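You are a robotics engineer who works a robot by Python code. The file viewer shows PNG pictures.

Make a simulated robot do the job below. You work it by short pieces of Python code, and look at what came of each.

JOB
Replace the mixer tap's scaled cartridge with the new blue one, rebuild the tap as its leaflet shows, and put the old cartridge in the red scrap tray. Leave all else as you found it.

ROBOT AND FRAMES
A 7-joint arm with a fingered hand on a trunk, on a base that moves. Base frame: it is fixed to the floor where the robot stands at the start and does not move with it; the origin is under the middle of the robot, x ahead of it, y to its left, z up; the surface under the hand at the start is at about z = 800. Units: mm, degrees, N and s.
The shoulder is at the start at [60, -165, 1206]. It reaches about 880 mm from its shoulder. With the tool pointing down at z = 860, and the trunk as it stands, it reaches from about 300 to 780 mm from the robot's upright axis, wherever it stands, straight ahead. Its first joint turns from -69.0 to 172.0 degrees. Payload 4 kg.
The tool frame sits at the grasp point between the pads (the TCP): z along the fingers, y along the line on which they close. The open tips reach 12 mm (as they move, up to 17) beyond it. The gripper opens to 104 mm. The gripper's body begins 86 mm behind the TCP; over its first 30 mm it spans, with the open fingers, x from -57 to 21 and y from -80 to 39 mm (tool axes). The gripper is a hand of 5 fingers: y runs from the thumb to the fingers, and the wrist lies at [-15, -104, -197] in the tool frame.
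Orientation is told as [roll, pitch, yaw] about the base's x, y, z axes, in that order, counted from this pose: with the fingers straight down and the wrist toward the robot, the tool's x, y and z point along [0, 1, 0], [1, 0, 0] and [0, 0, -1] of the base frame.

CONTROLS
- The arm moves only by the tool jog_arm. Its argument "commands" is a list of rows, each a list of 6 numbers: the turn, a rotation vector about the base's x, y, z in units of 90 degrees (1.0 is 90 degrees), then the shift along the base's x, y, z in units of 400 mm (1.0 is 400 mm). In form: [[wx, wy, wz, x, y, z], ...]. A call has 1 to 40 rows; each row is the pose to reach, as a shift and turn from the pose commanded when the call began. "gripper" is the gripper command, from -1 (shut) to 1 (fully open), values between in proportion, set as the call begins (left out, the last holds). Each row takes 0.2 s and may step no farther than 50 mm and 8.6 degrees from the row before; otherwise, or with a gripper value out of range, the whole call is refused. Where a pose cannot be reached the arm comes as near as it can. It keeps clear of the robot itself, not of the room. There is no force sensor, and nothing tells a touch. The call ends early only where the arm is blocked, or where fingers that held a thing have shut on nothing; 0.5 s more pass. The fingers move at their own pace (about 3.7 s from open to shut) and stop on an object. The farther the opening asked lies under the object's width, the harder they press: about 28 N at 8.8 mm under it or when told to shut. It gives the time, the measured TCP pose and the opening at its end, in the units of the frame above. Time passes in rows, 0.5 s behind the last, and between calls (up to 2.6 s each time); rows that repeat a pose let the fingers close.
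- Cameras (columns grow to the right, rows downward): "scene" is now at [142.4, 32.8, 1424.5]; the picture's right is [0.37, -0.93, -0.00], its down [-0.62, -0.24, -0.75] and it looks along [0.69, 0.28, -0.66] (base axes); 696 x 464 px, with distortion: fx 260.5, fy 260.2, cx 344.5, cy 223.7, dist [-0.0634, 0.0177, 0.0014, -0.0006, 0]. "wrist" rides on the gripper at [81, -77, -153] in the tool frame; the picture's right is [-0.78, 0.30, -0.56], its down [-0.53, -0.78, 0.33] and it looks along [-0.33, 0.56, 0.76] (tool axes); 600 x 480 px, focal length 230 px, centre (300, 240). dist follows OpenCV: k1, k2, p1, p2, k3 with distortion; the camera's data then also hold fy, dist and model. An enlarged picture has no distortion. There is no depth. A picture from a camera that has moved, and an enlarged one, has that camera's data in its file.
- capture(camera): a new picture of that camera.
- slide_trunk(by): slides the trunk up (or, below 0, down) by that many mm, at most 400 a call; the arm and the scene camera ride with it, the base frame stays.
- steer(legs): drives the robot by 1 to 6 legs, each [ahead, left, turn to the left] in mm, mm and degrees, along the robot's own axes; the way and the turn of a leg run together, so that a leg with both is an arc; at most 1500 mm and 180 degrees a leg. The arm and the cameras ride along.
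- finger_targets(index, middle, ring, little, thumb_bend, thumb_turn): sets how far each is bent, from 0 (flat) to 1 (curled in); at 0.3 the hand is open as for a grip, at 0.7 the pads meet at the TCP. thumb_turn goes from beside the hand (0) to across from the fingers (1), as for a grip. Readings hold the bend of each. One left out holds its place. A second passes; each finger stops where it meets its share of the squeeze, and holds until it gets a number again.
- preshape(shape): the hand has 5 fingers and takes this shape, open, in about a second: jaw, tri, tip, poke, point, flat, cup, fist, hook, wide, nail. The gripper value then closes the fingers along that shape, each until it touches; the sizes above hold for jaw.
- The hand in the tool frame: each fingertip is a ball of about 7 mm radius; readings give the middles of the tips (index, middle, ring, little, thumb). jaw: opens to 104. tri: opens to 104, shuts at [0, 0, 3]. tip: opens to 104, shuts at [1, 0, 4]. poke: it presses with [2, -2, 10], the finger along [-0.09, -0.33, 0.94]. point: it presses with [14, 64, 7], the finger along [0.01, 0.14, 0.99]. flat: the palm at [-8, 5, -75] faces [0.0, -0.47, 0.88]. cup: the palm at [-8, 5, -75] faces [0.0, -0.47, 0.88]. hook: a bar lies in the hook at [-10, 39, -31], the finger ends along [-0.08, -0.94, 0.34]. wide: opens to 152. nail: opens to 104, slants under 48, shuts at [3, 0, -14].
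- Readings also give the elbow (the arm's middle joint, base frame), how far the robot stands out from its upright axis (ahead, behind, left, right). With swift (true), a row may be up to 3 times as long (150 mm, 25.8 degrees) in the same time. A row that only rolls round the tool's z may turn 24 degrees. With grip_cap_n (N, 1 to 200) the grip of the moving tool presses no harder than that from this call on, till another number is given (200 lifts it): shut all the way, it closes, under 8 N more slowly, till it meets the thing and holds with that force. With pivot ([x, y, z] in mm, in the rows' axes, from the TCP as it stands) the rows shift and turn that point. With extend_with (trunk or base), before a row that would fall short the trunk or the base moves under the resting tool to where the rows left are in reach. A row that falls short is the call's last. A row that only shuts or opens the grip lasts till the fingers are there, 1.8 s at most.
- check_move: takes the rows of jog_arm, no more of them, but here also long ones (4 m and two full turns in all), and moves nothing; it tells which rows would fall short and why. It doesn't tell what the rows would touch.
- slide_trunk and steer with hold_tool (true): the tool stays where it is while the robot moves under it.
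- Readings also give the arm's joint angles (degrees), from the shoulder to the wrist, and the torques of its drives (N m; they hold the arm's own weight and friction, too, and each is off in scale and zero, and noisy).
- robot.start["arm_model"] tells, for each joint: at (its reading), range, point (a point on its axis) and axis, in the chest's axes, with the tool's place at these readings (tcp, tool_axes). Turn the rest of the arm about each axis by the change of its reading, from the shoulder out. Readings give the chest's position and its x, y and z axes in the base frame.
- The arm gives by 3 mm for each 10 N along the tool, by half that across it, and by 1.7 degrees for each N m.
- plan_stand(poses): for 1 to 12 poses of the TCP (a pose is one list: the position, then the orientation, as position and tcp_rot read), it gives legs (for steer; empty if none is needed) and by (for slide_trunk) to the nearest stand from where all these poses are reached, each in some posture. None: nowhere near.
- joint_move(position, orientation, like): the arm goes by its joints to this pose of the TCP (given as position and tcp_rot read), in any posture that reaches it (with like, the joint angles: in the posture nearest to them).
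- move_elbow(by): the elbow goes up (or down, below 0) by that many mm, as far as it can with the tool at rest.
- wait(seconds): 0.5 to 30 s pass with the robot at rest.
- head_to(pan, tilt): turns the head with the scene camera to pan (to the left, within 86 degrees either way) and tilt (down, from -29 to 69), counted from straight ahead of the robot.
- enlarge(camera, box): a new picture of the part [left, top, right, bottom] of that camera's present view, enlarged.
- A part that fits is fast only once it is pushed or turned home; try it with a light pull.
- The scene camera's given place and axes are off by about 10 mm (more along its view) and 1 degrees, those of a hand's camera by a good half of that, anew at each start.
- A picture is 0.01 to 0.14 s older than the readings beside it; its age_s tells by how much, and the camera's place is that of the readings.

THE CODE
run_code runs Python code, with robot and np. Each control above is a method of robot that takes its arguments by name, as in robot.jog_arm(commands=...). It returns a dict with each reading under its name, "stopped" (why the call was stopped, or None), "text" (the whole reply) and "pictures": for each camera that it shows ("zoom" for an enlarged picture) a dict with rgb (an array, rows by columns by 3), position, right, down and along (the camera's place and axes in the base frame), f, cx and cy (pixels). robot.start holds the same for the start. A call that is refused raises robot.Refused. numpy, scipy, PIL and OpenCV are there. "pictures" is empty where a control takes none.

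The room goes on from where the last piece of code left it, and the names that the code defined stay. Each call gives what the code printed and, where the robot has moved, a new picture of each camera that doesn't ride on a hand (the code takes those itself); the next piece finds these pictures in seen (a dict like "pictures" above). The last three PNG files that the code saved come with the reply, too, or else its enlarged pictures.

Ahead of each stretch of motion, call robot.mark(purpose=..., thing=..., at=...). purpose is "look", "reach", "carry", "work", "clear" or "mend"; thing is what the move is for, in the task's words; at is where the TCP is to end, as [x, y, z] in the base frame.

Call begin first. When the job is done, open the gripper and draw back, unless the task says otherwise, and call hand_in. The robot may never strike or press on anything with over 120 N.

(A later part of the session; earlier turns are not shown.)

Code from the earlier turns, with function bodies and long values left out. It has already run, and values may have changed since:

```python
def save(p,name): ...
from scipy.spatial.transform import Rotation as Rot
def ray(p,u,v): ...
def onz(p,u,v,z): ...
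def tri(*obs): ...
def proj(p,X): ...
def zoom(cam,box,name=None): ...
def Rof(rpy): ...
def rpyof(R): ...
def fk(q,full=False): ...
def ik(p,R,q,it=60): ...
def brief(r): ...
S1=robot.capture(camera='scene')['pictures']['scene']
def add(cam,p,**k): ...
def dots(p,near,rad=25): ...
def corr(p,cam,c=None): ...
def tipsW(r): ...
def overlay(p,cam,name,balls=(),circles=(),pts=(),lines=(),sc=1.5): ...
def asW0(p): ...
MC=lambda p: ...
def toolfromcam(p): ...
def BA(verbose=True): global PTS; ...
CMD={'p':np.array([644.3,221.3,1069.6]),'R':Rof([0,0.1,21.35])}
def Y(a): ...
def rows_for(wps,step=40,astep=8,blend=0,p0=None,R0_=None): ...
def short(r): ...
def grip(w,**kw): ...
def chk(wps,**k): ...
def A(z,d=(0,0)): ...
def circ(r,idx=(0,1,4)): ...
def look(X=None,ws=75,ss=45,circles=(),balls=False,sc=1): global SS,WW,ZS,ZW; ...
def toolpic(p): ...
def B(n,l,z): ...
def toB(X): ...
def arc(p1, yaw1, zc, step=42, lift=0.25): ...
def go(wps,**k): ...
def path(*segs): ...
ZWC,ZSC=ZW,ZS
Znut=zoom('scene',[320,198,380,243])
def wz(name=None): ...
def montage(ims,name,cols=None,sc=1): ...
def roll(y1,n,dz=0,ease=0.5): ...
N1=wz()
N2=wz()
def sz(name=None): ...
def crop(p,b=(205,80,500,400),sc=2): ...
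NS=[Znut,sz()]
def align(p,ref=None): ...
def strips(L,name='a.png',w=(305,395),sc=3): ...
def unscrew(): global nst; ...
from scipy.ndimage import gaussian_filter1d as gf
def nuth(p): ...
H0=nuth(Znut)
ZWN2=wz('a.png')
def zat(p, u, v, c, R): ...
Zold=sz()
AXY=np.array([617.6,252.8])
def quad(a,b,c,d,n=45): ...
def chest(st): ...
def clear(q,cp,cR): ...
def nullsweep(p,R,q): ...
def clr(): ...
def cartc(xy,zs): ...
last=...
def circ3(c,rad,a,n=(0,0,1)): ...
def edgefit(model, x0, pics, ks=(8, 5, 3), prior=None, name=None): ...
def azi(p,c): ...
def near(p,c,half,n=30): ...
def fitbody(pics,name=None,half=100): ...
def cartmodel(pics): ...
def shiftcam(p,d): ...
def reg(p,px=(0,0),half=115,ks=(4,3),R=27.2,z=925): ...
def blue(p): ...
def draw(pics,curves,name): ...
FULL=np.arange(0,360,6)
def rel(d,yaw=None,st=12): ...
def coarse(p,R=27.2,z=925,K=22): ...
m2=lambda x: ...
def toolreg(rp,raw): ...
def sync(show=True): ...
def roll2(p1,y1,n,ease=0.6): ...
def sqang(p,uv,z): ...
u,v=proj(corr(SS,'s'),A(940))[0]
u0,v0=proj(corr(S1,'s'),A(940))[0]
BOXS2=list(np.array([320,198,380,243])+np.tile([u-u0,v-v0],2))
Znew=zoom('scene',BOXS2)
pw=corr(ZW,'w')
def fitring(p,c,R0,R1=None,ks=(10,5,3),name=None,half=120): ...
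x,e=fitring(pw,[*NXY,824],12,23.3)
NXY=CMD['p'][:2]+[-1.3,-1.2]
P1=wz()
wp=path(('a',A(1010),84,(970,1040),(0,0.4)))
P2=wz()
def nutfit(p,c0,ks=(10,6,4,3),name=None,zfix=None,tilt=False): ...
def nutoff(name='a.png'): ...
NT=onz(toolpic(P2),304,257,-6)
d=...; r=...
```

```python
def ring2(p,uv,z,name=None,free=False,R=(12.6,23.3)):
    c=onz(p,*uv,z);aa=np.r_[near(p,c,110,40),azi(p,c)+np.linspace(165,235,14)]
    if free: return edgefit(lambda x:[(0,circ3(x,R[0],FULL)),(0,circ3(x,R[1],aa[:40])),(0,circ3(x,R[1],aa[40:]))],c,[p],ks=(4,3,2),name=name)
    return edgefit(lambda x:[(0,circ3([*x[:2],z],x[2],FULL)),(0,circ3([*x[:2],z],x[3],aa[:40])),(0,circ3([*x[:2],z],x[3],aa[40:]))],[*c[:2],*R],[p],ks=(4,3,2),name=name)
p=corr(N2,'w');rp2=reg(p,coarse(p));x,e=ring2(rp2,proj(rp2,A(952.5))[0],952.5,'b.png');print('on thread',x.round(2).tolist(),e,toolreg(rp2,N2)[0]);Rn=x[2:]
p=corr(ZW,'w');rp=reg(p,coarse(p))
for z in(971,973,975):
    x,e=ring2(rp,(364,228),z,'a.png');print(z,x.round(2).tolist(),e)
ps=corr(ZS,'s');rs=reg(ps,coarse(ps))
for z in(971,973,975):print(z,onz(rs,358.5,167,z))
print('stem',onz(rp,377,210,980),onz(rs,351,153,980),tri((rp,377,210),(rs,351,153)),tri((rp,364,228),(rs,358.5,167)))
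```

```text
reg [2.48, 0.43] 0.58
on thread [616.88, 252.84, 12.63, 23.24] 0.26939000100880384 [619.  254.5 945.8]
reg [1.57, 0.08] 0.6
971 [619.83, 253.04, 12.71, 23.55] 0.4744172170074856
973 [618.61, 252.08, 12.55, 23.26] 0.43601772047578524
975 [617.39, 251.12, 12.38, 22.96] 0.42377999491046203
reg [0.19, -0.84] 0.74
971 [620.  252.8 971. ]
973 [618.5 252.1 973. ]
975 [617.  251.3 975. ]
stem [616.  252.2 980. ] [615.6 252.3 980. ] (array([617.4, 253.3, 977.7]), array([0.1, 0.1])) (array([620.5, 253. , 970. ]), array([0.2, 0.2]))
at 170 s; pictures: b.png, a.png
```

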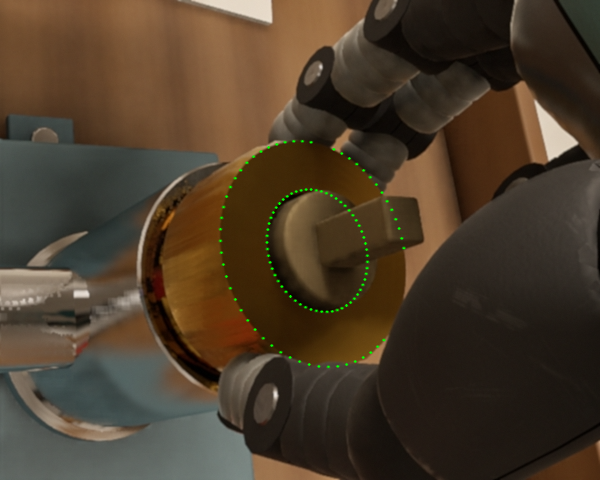

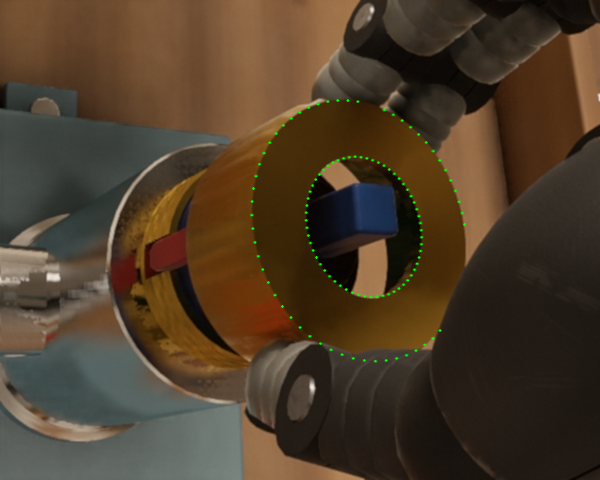

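```python
robot.mark(purpose='work',thing='brass nut',at=A(950))
r=go([rel([-1.7,0.7,-1]),rel([-1.7,0.7,-18],st=3)]);circ(r);P3=wz();montage([P2,P3],'b.png')
BOXS=BOXS2
def nuth2(p):
    a=align(p,Znew)['rgb'].astype(float)[:,346:360].mean(1)
    up=lambda v:np.interp(np.arange(0,len(v),.1),np.arange(len(v)),v)
    red=gf(up(a[:,0]),10,order=1);top=(np.abs(red[2380:2900]).argmax()+2380)/10
    s=gf(up(a[:,2]/(a[:,0]+5)),8);rim=(s[3500:3750].argmax()+3500)/10
    return round(float((rim-top)/2.84-H0),2)
MS=[sz()];print(nuth2(MS[0]));montage([crop(NS[-2]),crop(MS[0])],'a.png')
def nutz(P):
    p=corr(P,'w');rp=reg(p,coarse(p));best=None
    for z in(952,954,956,958,960):
        x,e=ring2(rp,proj(rp,[616.9,252.8,z])[0],z,free=True,R=(12.6,23.25))
        if best is None or e<best[1]:best=(x,e)
    print('nut top',best[0].round(2).tolist(),round(best[1],2))
nutz(P3)
```

```text
t 171.1 stop None pos [618.6, 255.0, 950.3] rot [0.3, -0.1, 84.3] cmd [618.7 254.6 950. ] [ 0.  0. 84.] w 36.2
   tips [[8.0, 26.6, 3.7], [-7.4, 25.7, 4.7], [-25.2, -4.6, -66.2], [-37.2, -6.0, -70.8], [-0.1, -28.9, 2.7]]
   q [107.1, 32.2, -122.4, 109.5, -96.1, 27.7, -160.3] tq [12.93, -0.83, 7.46, -1.91, -0.14, -1.21, 0.16]
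   centre tool [ 1.9 -0.8  3.7] R 28.1 world [616.6 254.4 946.6]
4.72
reg [1.94, 1.57] 0.72
nut top [616.96, 252.89, 955.94] 0.29
at 171 s; pictures: scene, b.png, a.png
```

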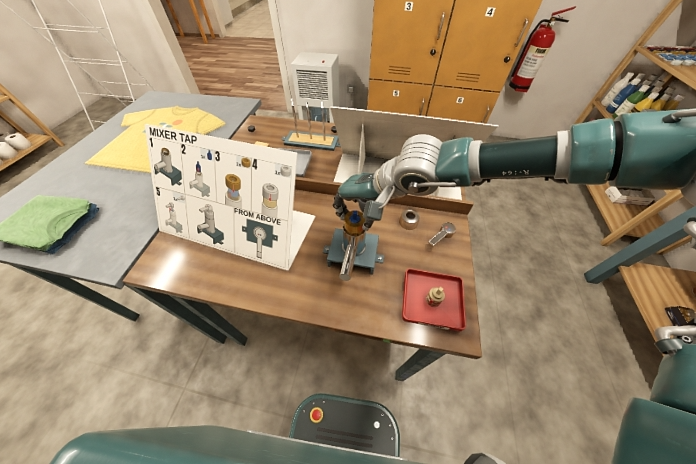

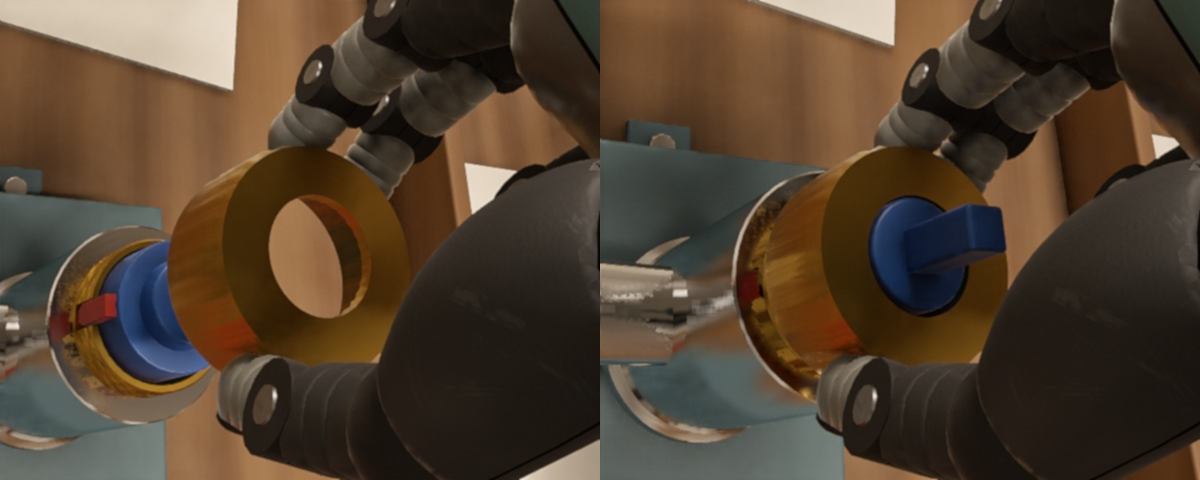

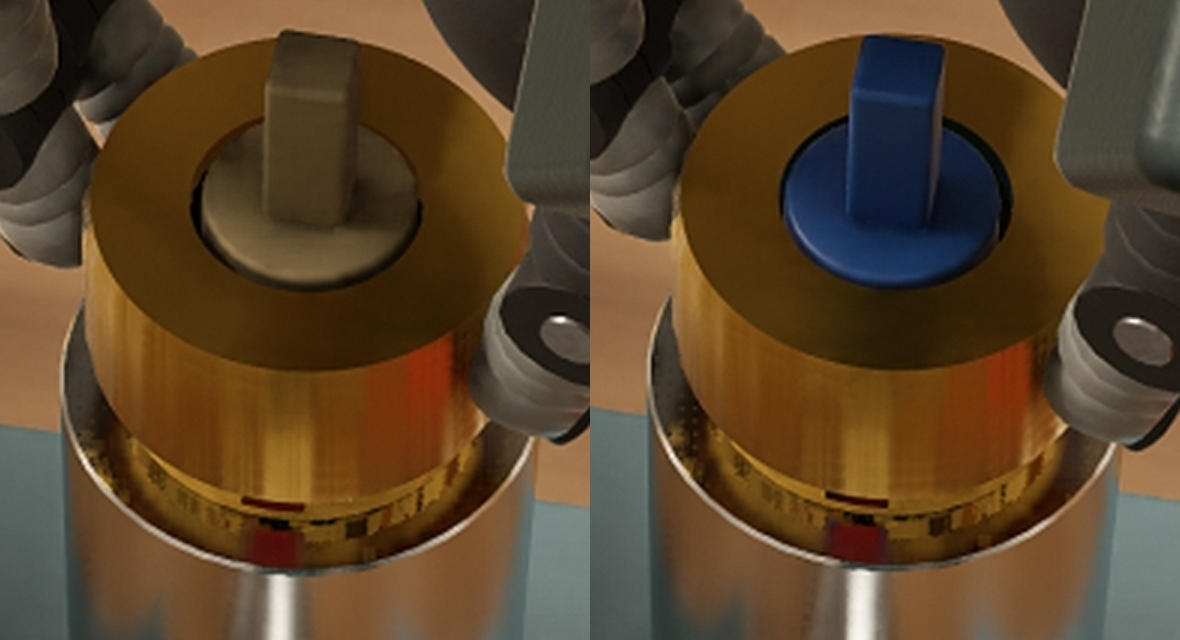

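```python
def rollabout(c,y1,n,dz,ease=0.6):
    y0=rpyof(CMD['R'])[2];u=np.arange(1,n+1)/n;u=(1-ease)*u+ease*(3*u*u-2*u**3);c=np.r_[c,CMD['p'][2]]
    return [(c+Rot.from_euler('z',(y1-y0)*k,degrees=True).apply(CMD['p']-c)+[0,0,dz*min(1,0.4+k)],float(y0+(y1-y0)*k)) for k in u]
r=go(rollabout(AXY,-35,11,-2.5),astep=23.5);circ(r);P4=wz();nutz(P4);nsc=1
def windback():
    go(roll2(A(949.3-0.5*nsc),85,7),astep=23.5,w=56,pre=1,quiet=True);MS.append(sz());print(nsc,'height',nuth2(MS[-1]),last['position'])
windback();montage([crop(MS[0]),crop(MS[-1])],'a.png');montage([P3,P4],'b.png')
```

```text
t 173.7 stop None pos [618.2, 253.5, 949.5] rot [0.3, -0.2, -34.8] cmd [618.6 251.  947.5] [  0.   0. -35.] w 34.8
   tips [[10.6, 25.8, 3.8], [-7.4, 25.7, 4.7], [-25.2, -4.6, -66.2], [-37.2, -6.0, -70.8], [1.5, -28.4, 3.0]]
   q [95.1, 8.4, -106.5, 98.9, -107.6, 105.0, -32.8] tq [11.61, 0.13, 6.26, -0.43, 0.45, 0.03, 0.11]
   centre tool [ 1.7 -0.6  3.8] R 27.8 world [618.7 255.3 945.7]
reg [-1.43, -0.87] 0.48
nut top [617.27, 252.21, 953.95] 0.44
1 height 4.3 [618.3, 254.1, 947.9]
at 177 s; pictures: scene, a.png, b.png
```

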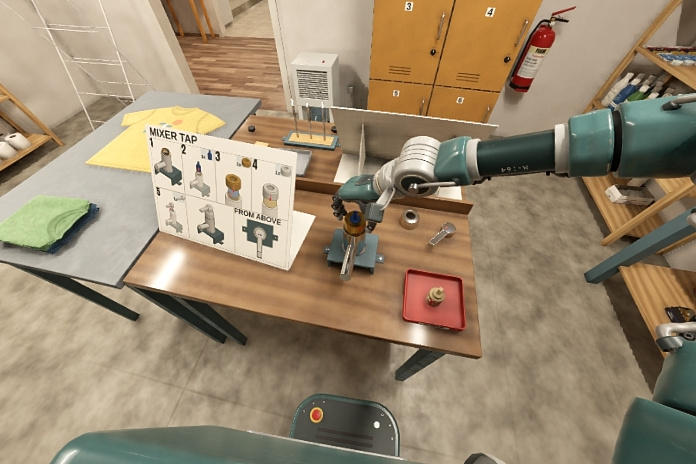

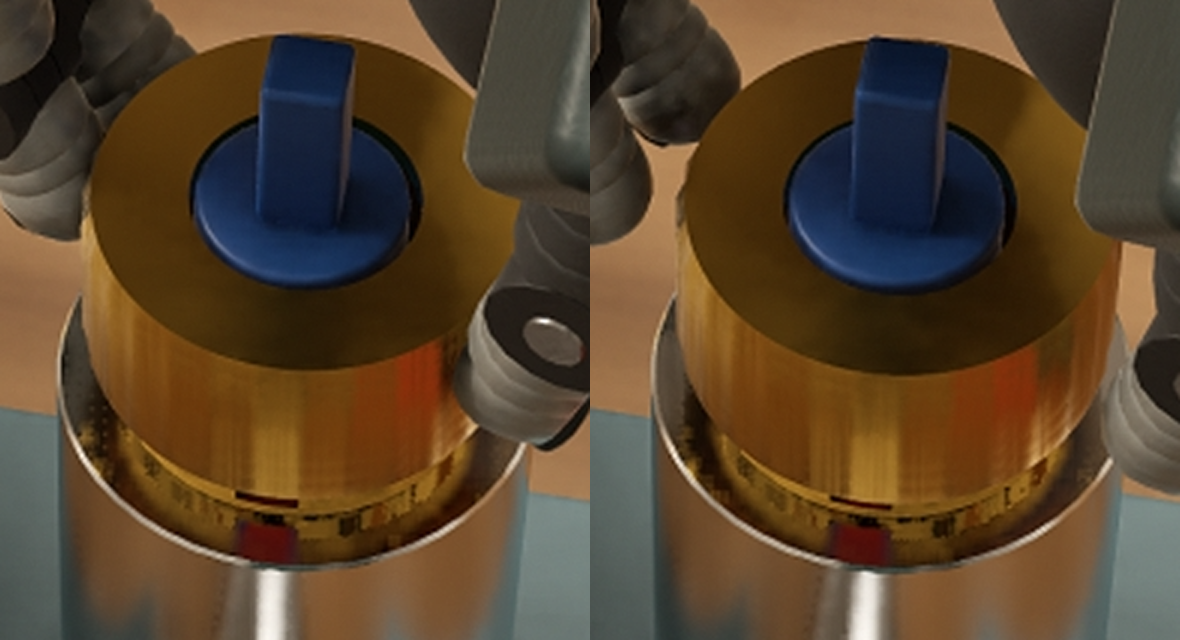

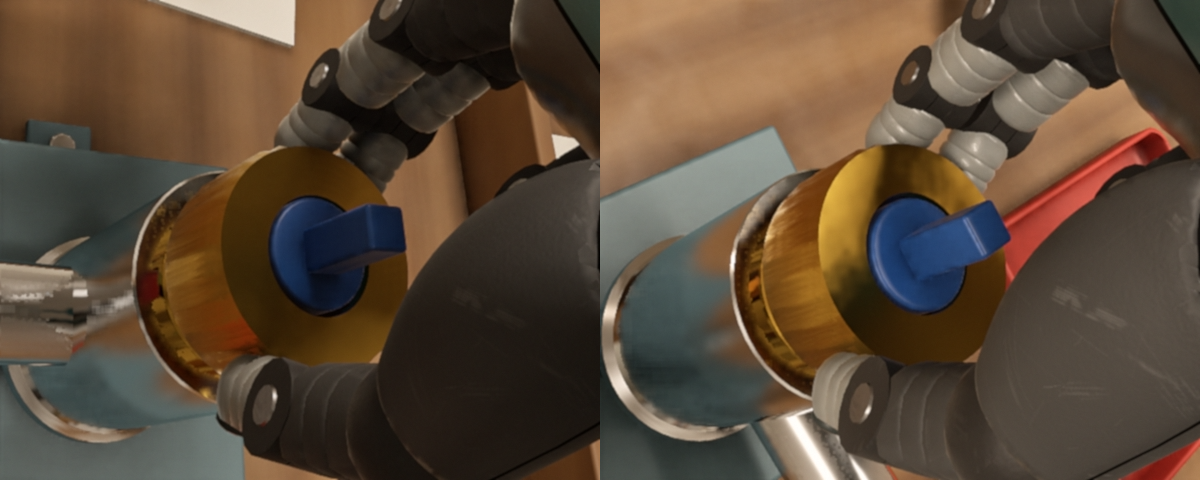

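```python
def screw(y1=-35,n=8):
    global nsc
    r=go(roll(y1,n,dz=-1.2,ease=0.6),astep=23.5,w=0,pre=1,quiet=True);nsc+=1
    print('   ',r['position'],r['tcp_rot'],r['joint torques'],r['width']);return r
for k in range(7):
    r=screw()
    if r['stopped']:break
    windback();h=[nuth2(p) for p in MS[-2:]]
    if not 0.2<h[0]-h[1]<0.85 or h[1]<1.0:break
montage([crop(Znut),crop(MS[-1])],'a.png')
```

```text
[617.4, 254.3, 945.8] [0.1, 0.0, -35.1] [12.97, 0.79, 6.6, -0.29, 0.86, 1.51, 0.06] 36.0
2 height 3.84 [618.5, 253.4, 949.3]
    [618.4, 255.4, 947.5] [0.1, 0.0, -35.2] [12.42, 1.44, 5.81, -0.57, 0.83, 1.48, -0.04] 36.2
3 height 3.28 [617.1, 253.4, 947.6]
    [618.9, 255.6, 946.7] [0.1, 0.3, -35.1] [13.62, 0.42, 7.11, -0.93, 0.73, 1.3, 0.02] 35.9
4 height 2.75 [618.6, 255.2, 947.6]
    [617.3, 255.4, 946.9] [0.1, 0.3, -35.1] [13.37, 0.33, 7.7, -0.32, 0.73, 0.79, 0.02] 36.2
5 height 2.33 [617.2, 255.1, 947.2]
    [617.5, 255.8, 946.6] [0.1, -0.1, -35.0] [13.08, -0.18, 6.81, -0.47, 0.99, 1.58, 0.01] 35.7
6 height 1.87 [617.2, 254.0, 945.3]
    [617.7, 255.0, 944.6] [0.1, 0.2, -35.0] [13.9, 0.32, 7.23, -0.71, 0.59, 1.73, 0.03] 35.8
7 height 1.2 [617.4, 253.8, 944.1]
    [616.7, 255.5, 943.6] [0.1, 0.1, -35.3] [12.82, 0.84, 6.16, -0.51, 1.11, 1.68, 0.07] 36.1
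8 height 0.78 [618.1, 252.5, 943.6]
at 219 s; pictures: scene, a.png
```

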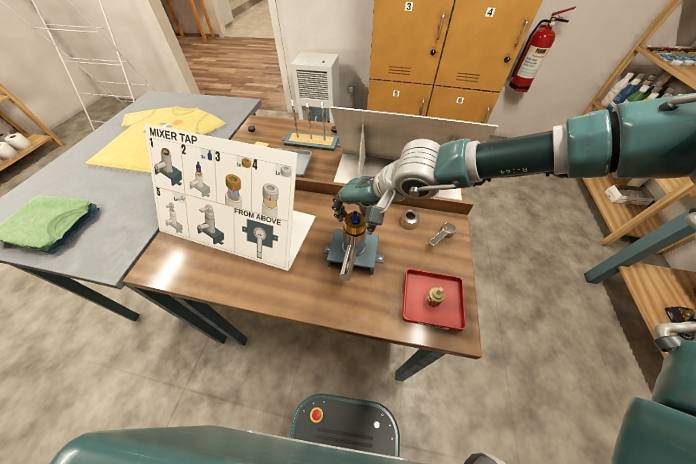

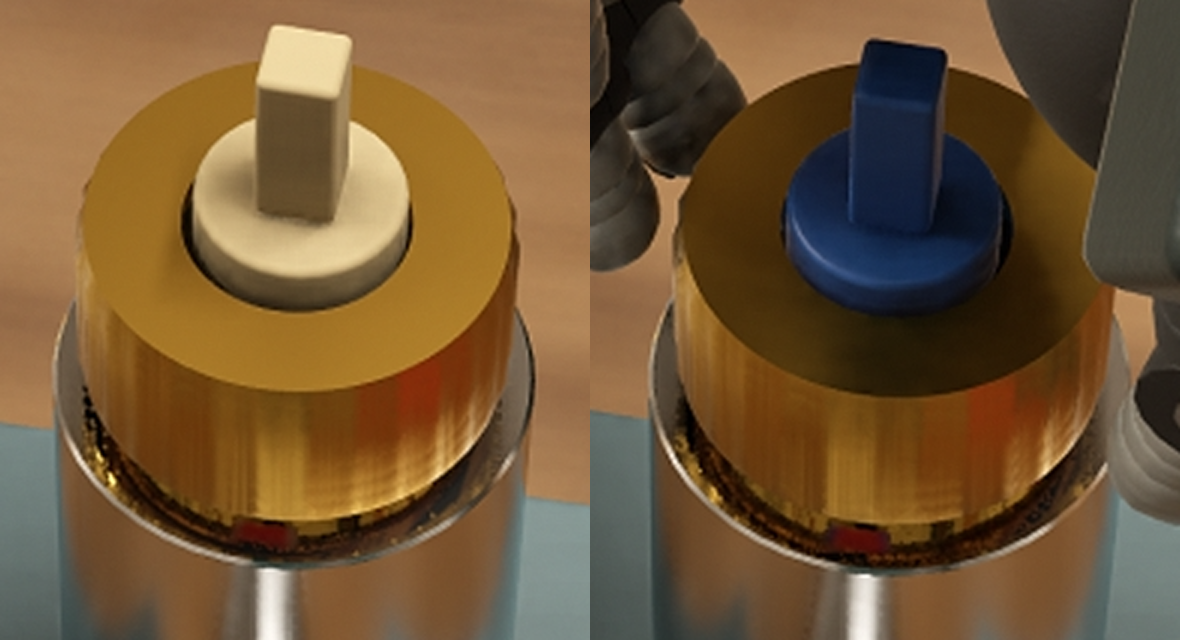

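```python
r=screw(n=11);short(r);circ(r);P=wz('b.png');Z=sz();print(nuth2(Z));montage([crop(MS[-1]),crop(Z)],'a.png')
```

```text
[618.8, 254.8, 944.0] [0.3, -0.1, -34.9] [13.06, 0.18, 7.98, -0.26, 0.92, 1.09, -0.03] 35.3
t 222.2 stop None pos [618.8, 254.8, 944.0] rot [0.3, -0.1, -34.9] cmd [617.6 252.8 944.1] [  0.   0. -35.] w 35.3
   tips [[9.9, 27.2, 3.8], [-8.4, 26.8, 4.2], [-24.8, -5.3, -66.2], [-36.9, -4.4, -70.3], [1.1, -29.0, 3.2]]
   q [95.8, 7.8, -107.9, 98.7, -106.8, 103.8, -31.9] tq [13.06, 0.18, 7.98, -0.26, 0.92, 1.09, -0.03]
   centre tool [ 1.3 -0.2  3.7] R 28.8 world [619.4 256.1 940.3]
0.57
at 222 s; pictures: scene, b.png, a.png
```

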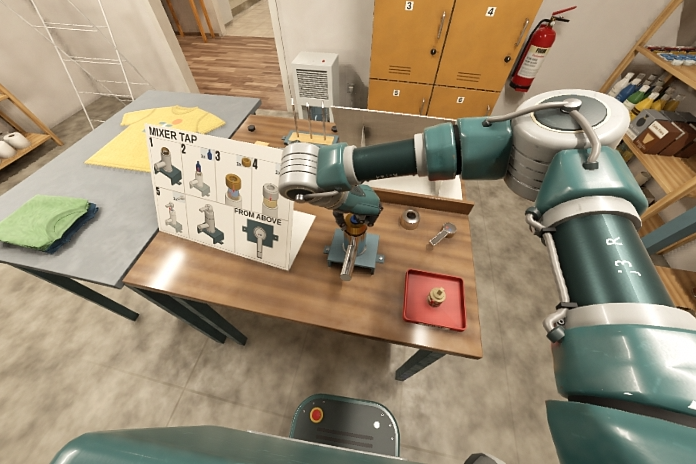

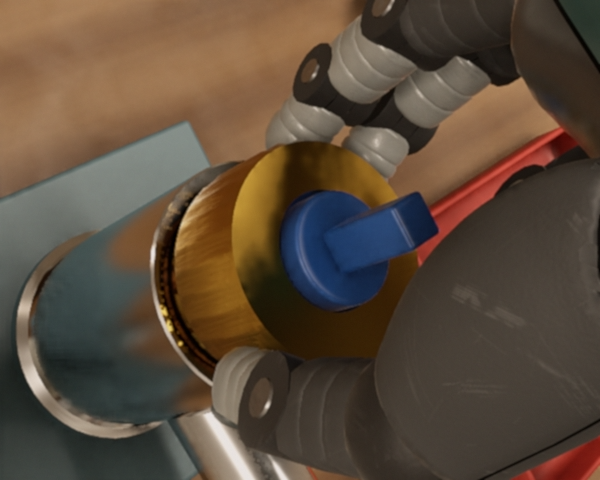

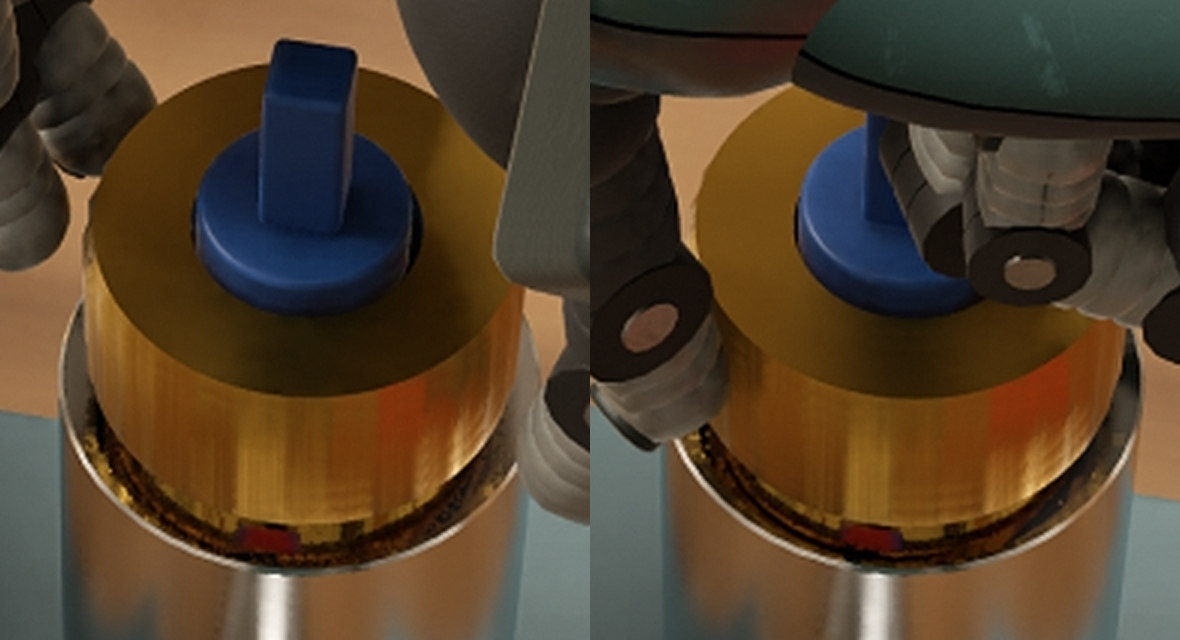

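```python
windback();short(last)
r=screw(y1=35,n=6);short(r);circ(r);P=wz('b.png');Z=sz();print(nuth2(Z));montage([crop(MS[-1]),crop(Z)],'a.png')
```

```text
9 height 0.5 [619.1, 253.2, 944.4]
t 225.2 stop None pos [619.1, 253.2, 944.4] rot [0.0, -0.3, 85.0] cmd [617.6 252.8 944.8] [ 0.  0. 85.] w 56.6
   tips [[8.7, 34.5, 4.4], [-8.8, 34.7, 4.5], [-24.5, -6.9, -56.5], [-36.2, -7.4, -62.1], [1.1, -35.9, 3.0]]
   q [112.2, 28.8, -130.6, 109.7, -94.4, 20.5, -159.3] tq [13.18, -0.41, 7.94, -1.44, -0.12, -1.03, 0.11]
    [614.1, 255.9, 942.8] [0.1, -0.4, 35.8] [13.3, 2.76, 5.69, -1.94, -0.15, 1.29, 0.17] 35.3
t 227.8 stop None pos [614.1, 255.9, 942.8] rot [0.1, -0.4, 35.8] cmd [617.6 252.8 943.6] [ 0.  0. 35.] w 35.3
   tips [[10.6, 26.4, 3.7], [-9.0, 29.4, 4.9], [-25.0, -4.8, -66.3], [-36.6, -6.2, -70.4], [-5.2, -27.6, 1.5]]
   q [101.6, 26.1, -115.9, 118.1, -131.4, 63.9, -85.7] tq [13.3, 2.76, 5.69, -1.94, -0.15, 1.29, 0.17]
   centre tool [-3.3  1.2  3.4] R 28.8 world [617.  253.9 939.4]
2.04
at 228 s; pictures: scene, b.png, a.png
```

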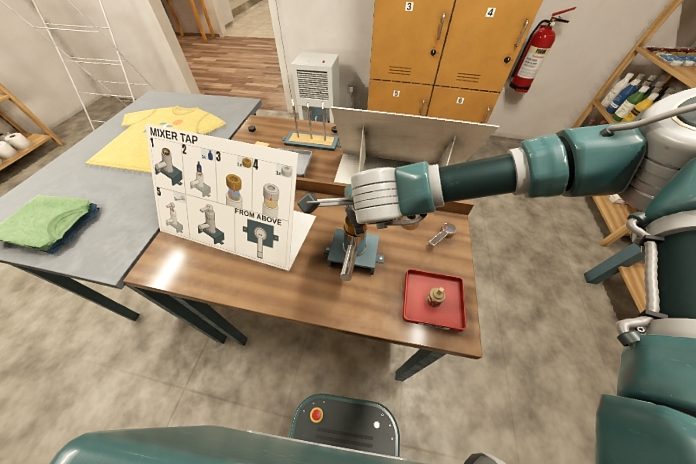

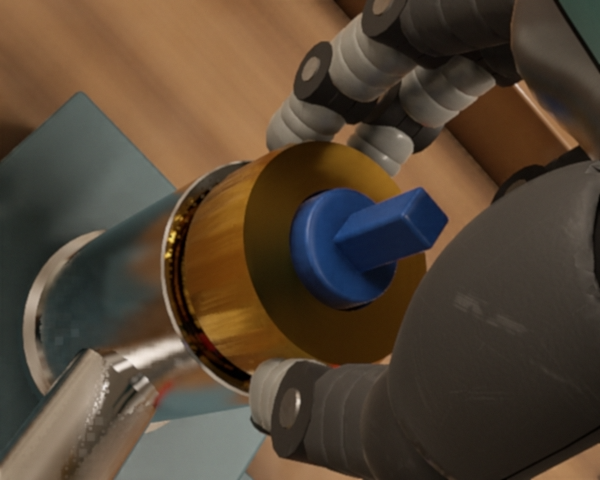

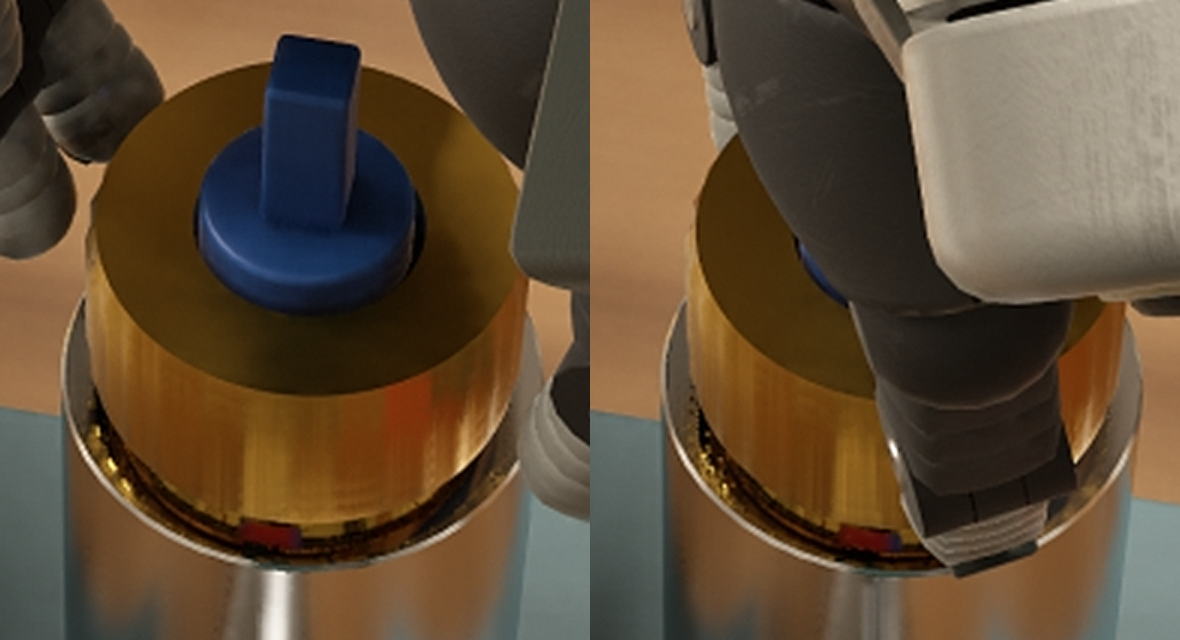

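```python
r=go(roll(15,5,ease=0.3));circ(r);P5=wz();montage([P,P5],'b.png')
```

```text
t 229.3 stop None pos [618.5, 252.2, 943.9] rot [0.1, -0.3, 16.0] cmd [617.6 252.8 943.6] [ 0.  0. 15.] w 34.6
   tips [[9.9, 28.5, 4.2], [-10.1, 25.8, 2.8], [-25.0, -4.8, -66.3], [-36.6, -6.2, -70.4], [-5.2, -27.6, 1.5]]
   q [100.6, 20.5, -114.1, 115.9, -127.5, 78.1, -68.4] tq [12.96, -1.45, 8.14, -1.2, -0.28, -0.1, 0.63]
   centre tool [3.5 0.1 2.8] R 29.1 world [617.7 255.7 941.1]
at 229 s; pictures: scene, b.png
```

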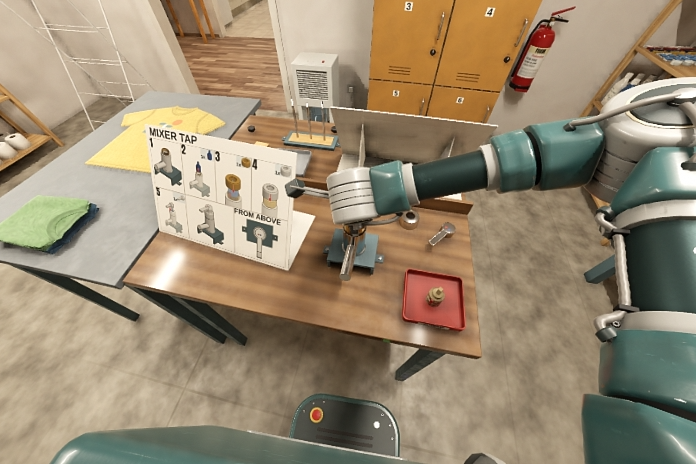

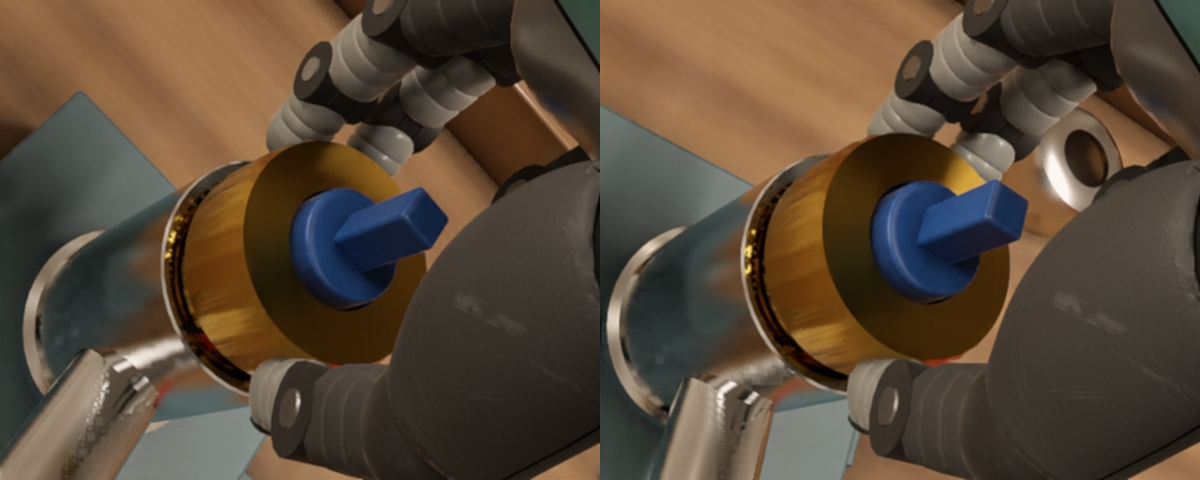

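```python
r=go(roll(0,4,ease=0.3));circ(r);P6=wz();montage([P5,P6],'b.png')
```

```text
t 230.7 stop None pos [619.3, 246.0, 943.2] rot [-0.5, 0.0, -0.1] cmd [617.6 252.8 943.6] [0. 0. 0.] w 32.1
   tips [[9.2, 27.2, 4.2], [-9.9, 21.6, 1.9], [-25.0, -4.8, -66.3], [-36.6, -6.2, -70.4], [-9.0, -24.1, 2.2]]
   q [99.0, 16.2, -112.1, 111.8, -121.4, 88.2, -56.8] tq [13.75, -6.82, 12.68, -1.97, -3.23, -3.92, 0.54]
   centre tool [ 7.1 -0.9  2.8] R 28.2 world [618.4 253.1 940.4]
at 231 s; pictures: scene, b.png
```

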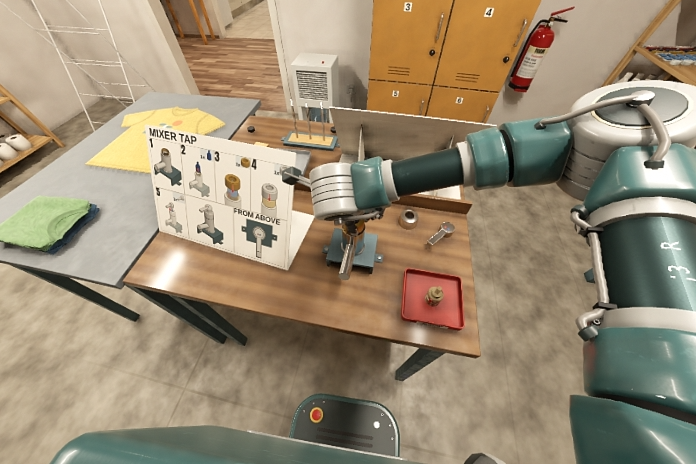

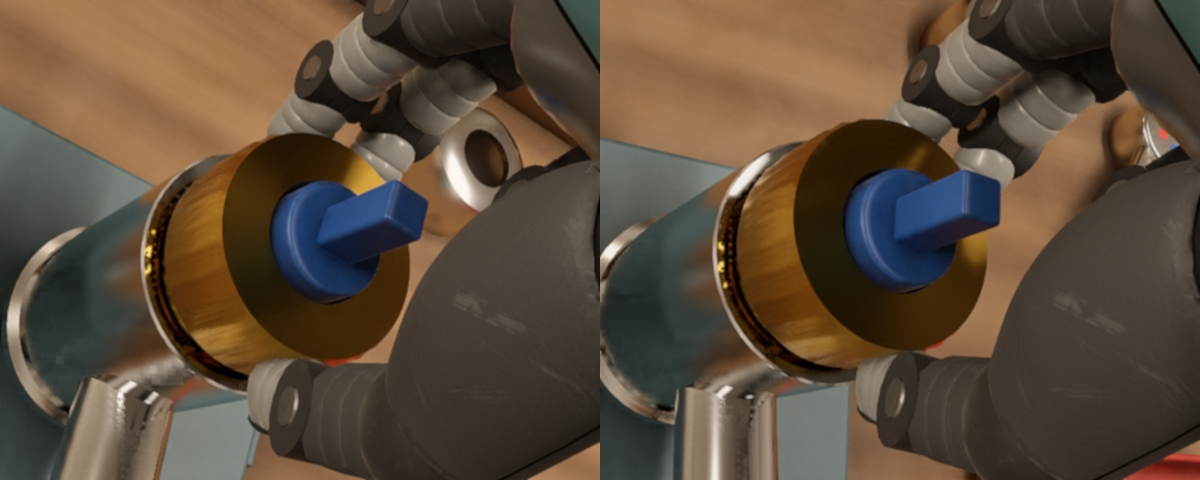

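```python
robot.mark(purpose='clear',thing='brass nut',at=A(1000))
KXY=np.array([796.0,167.0])
r=grip(66);
robot.mark(purpose='reach',thing='chrome cap',at=[*map(float,KXY),821])
wp=path(('l',A(1000),8,28),('a',[*KXY,868],45,(1040,990),(0.35,0)));chk(wp,astep=8.4)
r=go(wp,w=74)
look([*KXY,832],ws=60,ss=30,circles=[([*KXY,832],24),([*KXY,835],13),([*KXY,800],27)])
Ztight=sz();print(nuth2(Ztight));montage([crop(Znut),crop(Ztight)],'a.png');print(toolfromcam(ZW)[0])
```

```text
t 232.3 stop None pos [617.9, 254.3, 942.4] rot [0.1, 0.1, 0.2] cmd [617.6 252.8 943.6] [0. 0. 0.] w 66.2
   tips [[9.0, 39.4, 3.2], [-9.6, 40.7, 4.2], [-25.7, -6.8, -57.7], [-37.1, -7.3, -63.7], [-0.2, -41.3, 2.6]]
   q [99.0, 16.1, -111.9, 111.8, -121.7, 87.8, -56.6] tq [14.11, 0.22, 7.58, -0.71, -0.7, 0.35, 0.06]
every row is in reach
fingertips at the last pose, as now bent (base frame): [[818.0, 203.0, 863.0], [831.0, 191.0, 863.0], [809.0, 146.0, 924.0], [816.0, 137.0, 930.0], [767.0, 139.0, 864.0]]
t 235.2 stop None pos [796.0, 168.9, 868.0] rot [-0.2, -0.2, 45.2] cmd [796. 167. 868.] [ 0.  0. 45.] w 73.3
   tips [[9.0, 43.8, 3.5], [-9.0, 42.5, 3.4], [-25.2, -7.3, -55.5], [-35.7, -7.9, -62.1], [-0.2, -44.7, 3.3]]
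   q [91.8, 40.4, -117.9, 90.9, -120.2, 33.3, -130.8] tq [15.18, 0.06, 8.63, -0.56, -0.39, -0.68, 0.12]
0.32
[795.  169.2 867.6]
at 235 s; pictures: scene, zw.png, zs.png, a.png
```

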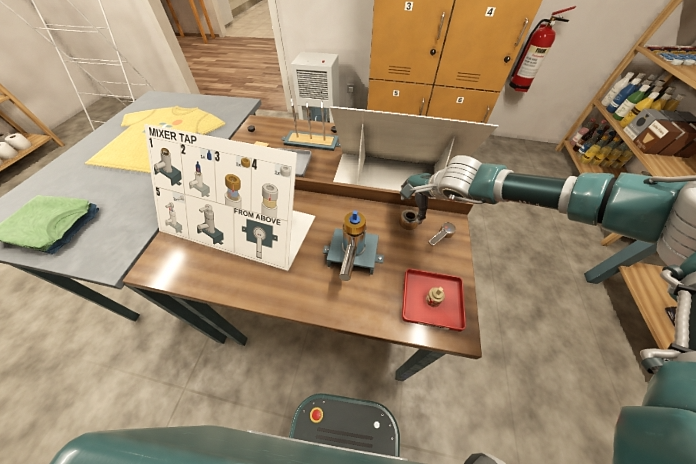

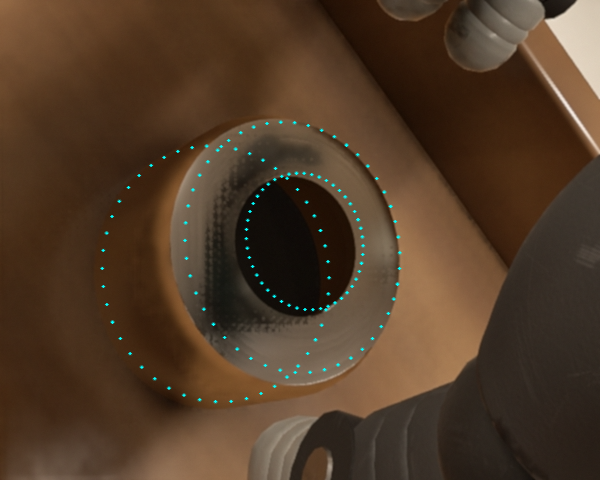

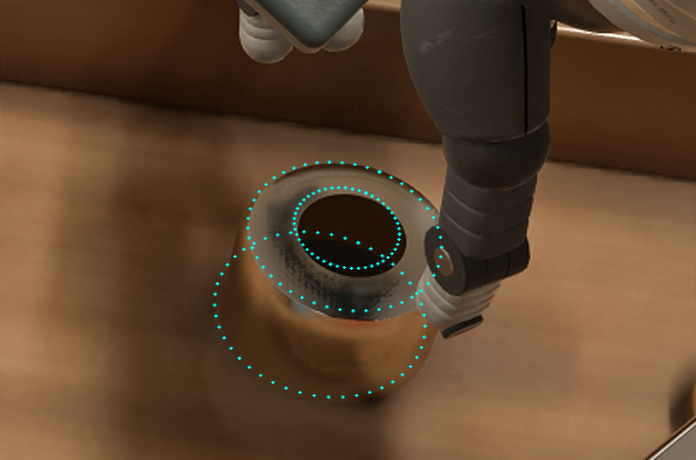

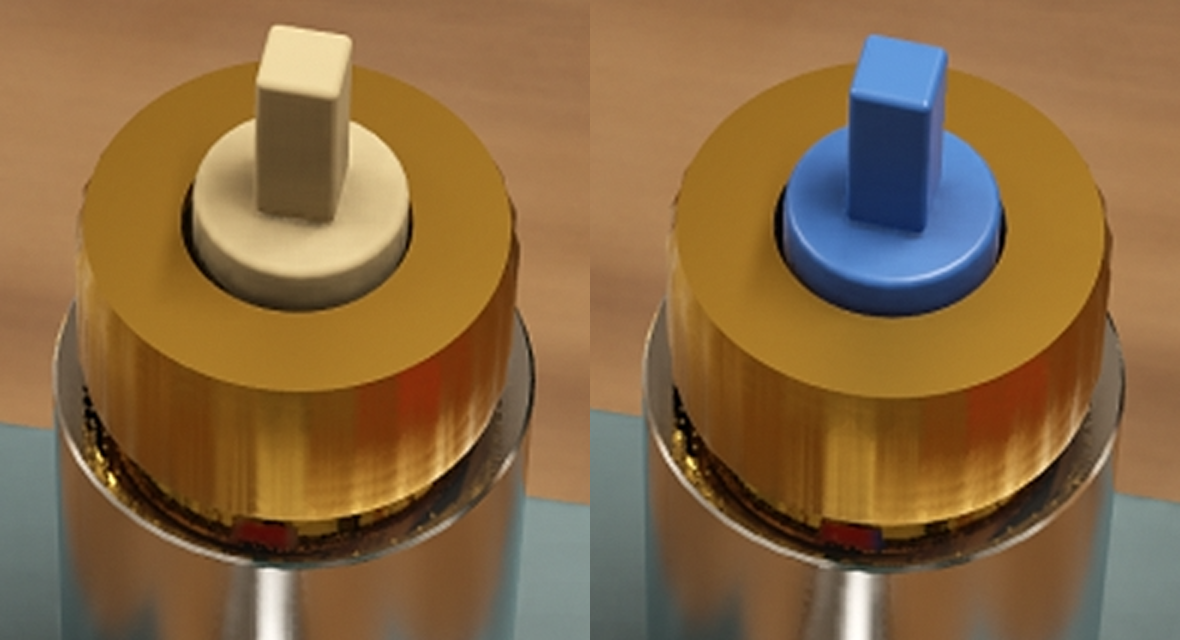

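```python
c=onz(corr(ZW,'w'),295.5,246,831.5);d=c[:2]-toolfromcam(ZW)[0][:2]-[-0.3,-1.3];print(c,d)
KXY=CMD['p'][:2]+d
go([([*KXY,835],45,17),([*KXY,821.5],45,14)],quiet=True)
r=grip(0);circ(r);P1=wz()
robot.mark(purpose='carry',thing='chrome cap',at=A(946))
wp=path(('a',A(1016),55,(980,1050),(0,0.35)));chk(wp,astep=8.4)
r=go(wp);circ(r);P2=wz();look(A(975),ws=75,ss=35)
for P in(ZWC,P1,P2):
    p=toolpic(P);print(fitring(p,[0,0,-10.5],13.3,ks=(14,8,4,3),name='a.png'))
sync();
```

```text
[795.5 166.5 831.5] [ 0.8 -1.4]
t 238.1 stop None pos [797.2, 167.5, 822.2] rot [-0.1, 0.0, 45.1] cmd [796.8 165.6 821.5] [ 0.  0. 45.] w 42.9
   tips [[8.6, 31.3, 3.5], [-9.4, 31.2, 4.1], [-25.2, -6.9, -60.4], [-36.0, -8.1, -65.9], [-0.3, -31.8, 3.3]]
   q [85.9, 38.7, -117.6, 86.4, -125.0, 29.9, -128.6] tq [14.87, 0.37, 8.24, -0.8, -0.17, -0.71, 0.12]
   centre tool [-0.2  0.4  3.6] R 32.2 world [797.6 167.6 818.6]
every row is in reach
fingertips at the last pose, as now bent (base frame): [[628.0, 285.0, 1011.0], [642.0, 274.0, 1011.0], [634.0, 234.0, 1075.0], [642.0, 227.0, 1081.0], [599.0, 228.0, 1012.0]]
t 240.6 stop None pos [617.4, 253.1, 1014.7] rot [0.1, -0.2, 54.9] cmd [ 617.6  252.8 1016. ] [ 0.  0. 55.] w 40.9
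   tips [[10.4, 29.7, 3.3], [-9.4, 31.2, 4.1], [-24.8, -5.7, -65.3], [-36.7, -5.8, -71.2], [0.8, -32.3, 2.9]]
   q [109.5, 33.2, -111.7, 118.4, -115.5, 52.1, -114.7] tq [13.31, -1.32, 7.97, -1.66, -0.48, -0.63, 0.09]
   centre tool [-1.8 -0.2  3.4] R 32.3 world [ 618.8  251.9 1011.3]
(array([ 0.2,  1.7, 11.9]), np.float64(0.41007791239125135))
(array([ 0.4, -0.4, 13.5]), np.float64(0.22631601216509473))
(array([ 1. , -0.5, 13.7]), np.float64(0.3755346940284128))
reg [-1.43, 1.54] 0.53
tool (tap frame) [ 617.1  253.6 1015.6] minus cmd [-0.5  0.8 -0.4]
at 241 s; pictures: scene, zw.png, zs.png, a.png
```

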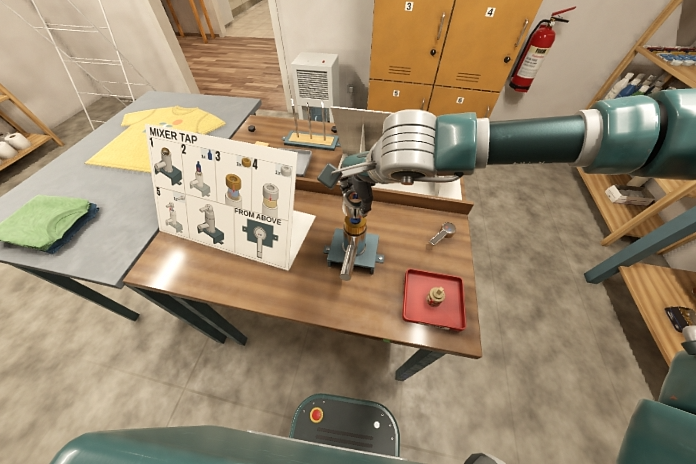

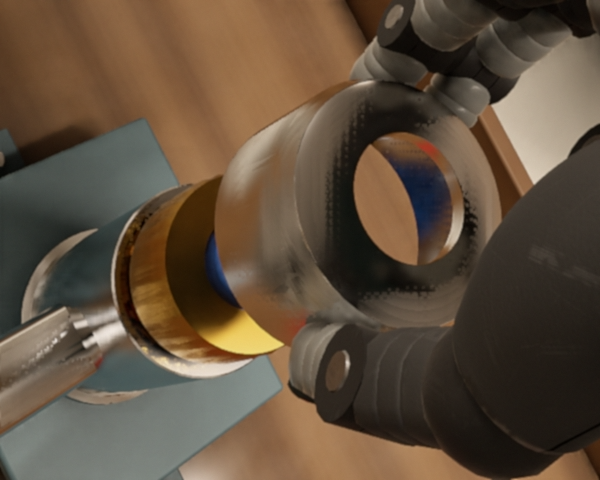

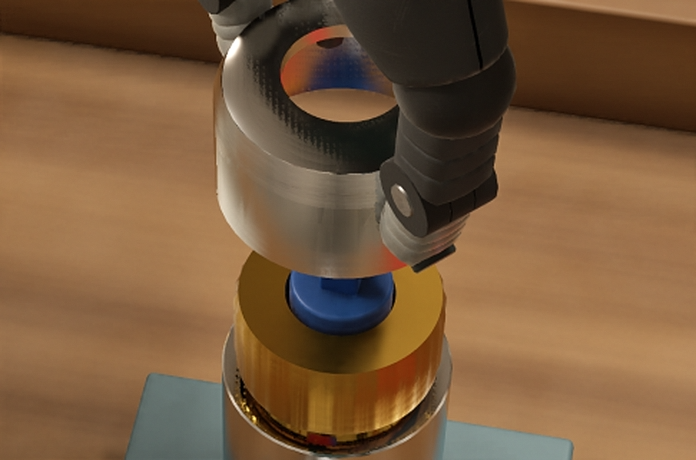

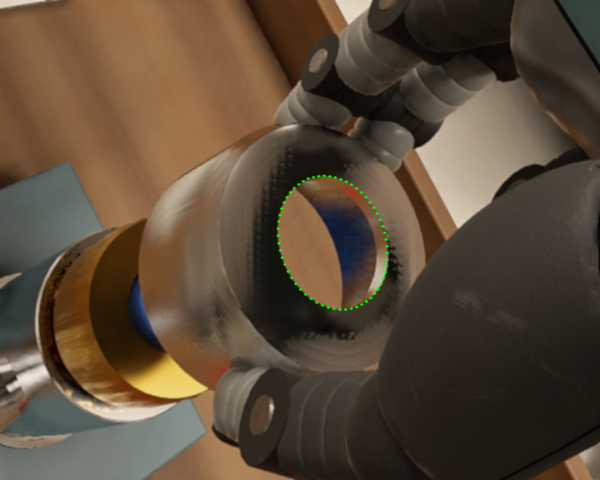

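```python
r=go([rel([0.9,-1.0,-38],55,14)]);P3=wz();t,rp=sync();look(A(955),ws=65,ss=30)
x,e=fitring(toolpic(P3),[1,-0.5,-10.5],13.6,ks=(6,4,3));c=t+toolfromcam(P3)[1]@[x[0],x[1],-10.5];print(x,c)
p=corr(ZW,'w');rw=reg(p,coarse(p));p=corr(ZS,'s');rs=reg(p,coarse(p))
draw([rw,rs],[circ3([617.2,252.8,c[2]-31.5],27.2,FULL),circ3([617.2,252.8,c[2]],13.6,FULL),circ3(A(925),27.2,FULL)],'a.png')
```

```text
t 241.6 stop None pos [619.7, 252.2, 975.9] rot [0.1, -0.1, 54.9] cmd [618.5 251.8 978. ] [ 0.  0. 55.] w 40.9
   tips [[9.8, 29.8, 4.6], [-9.1, 29.6, 4.2], [-25.2, -4.3, -65.5], [-36.7, -5.8, -71.2], [2.0, -31.2, 2.8]]
   q [104.6, 32.7, -113.4, 117.8, -122.5, 51.0, -111.7] tq [13.07, -1.13, 8.54, -0.86, -0.72, -0.55, 0.13]
reg [0.3, -0.28] 0.72
tool (tap frame) [618.9 253.  976.4] minus cmd [ 0.4  1.2 -1.6]
[ 1.3 -0.7 13.5] [617.5 253.1 986.9]
reg [0.33, -0.32] 0.78
reg [0.07, -0.84] 0.65
at 242 s; pictures: scene, zw.png, zs.png, a.png
```

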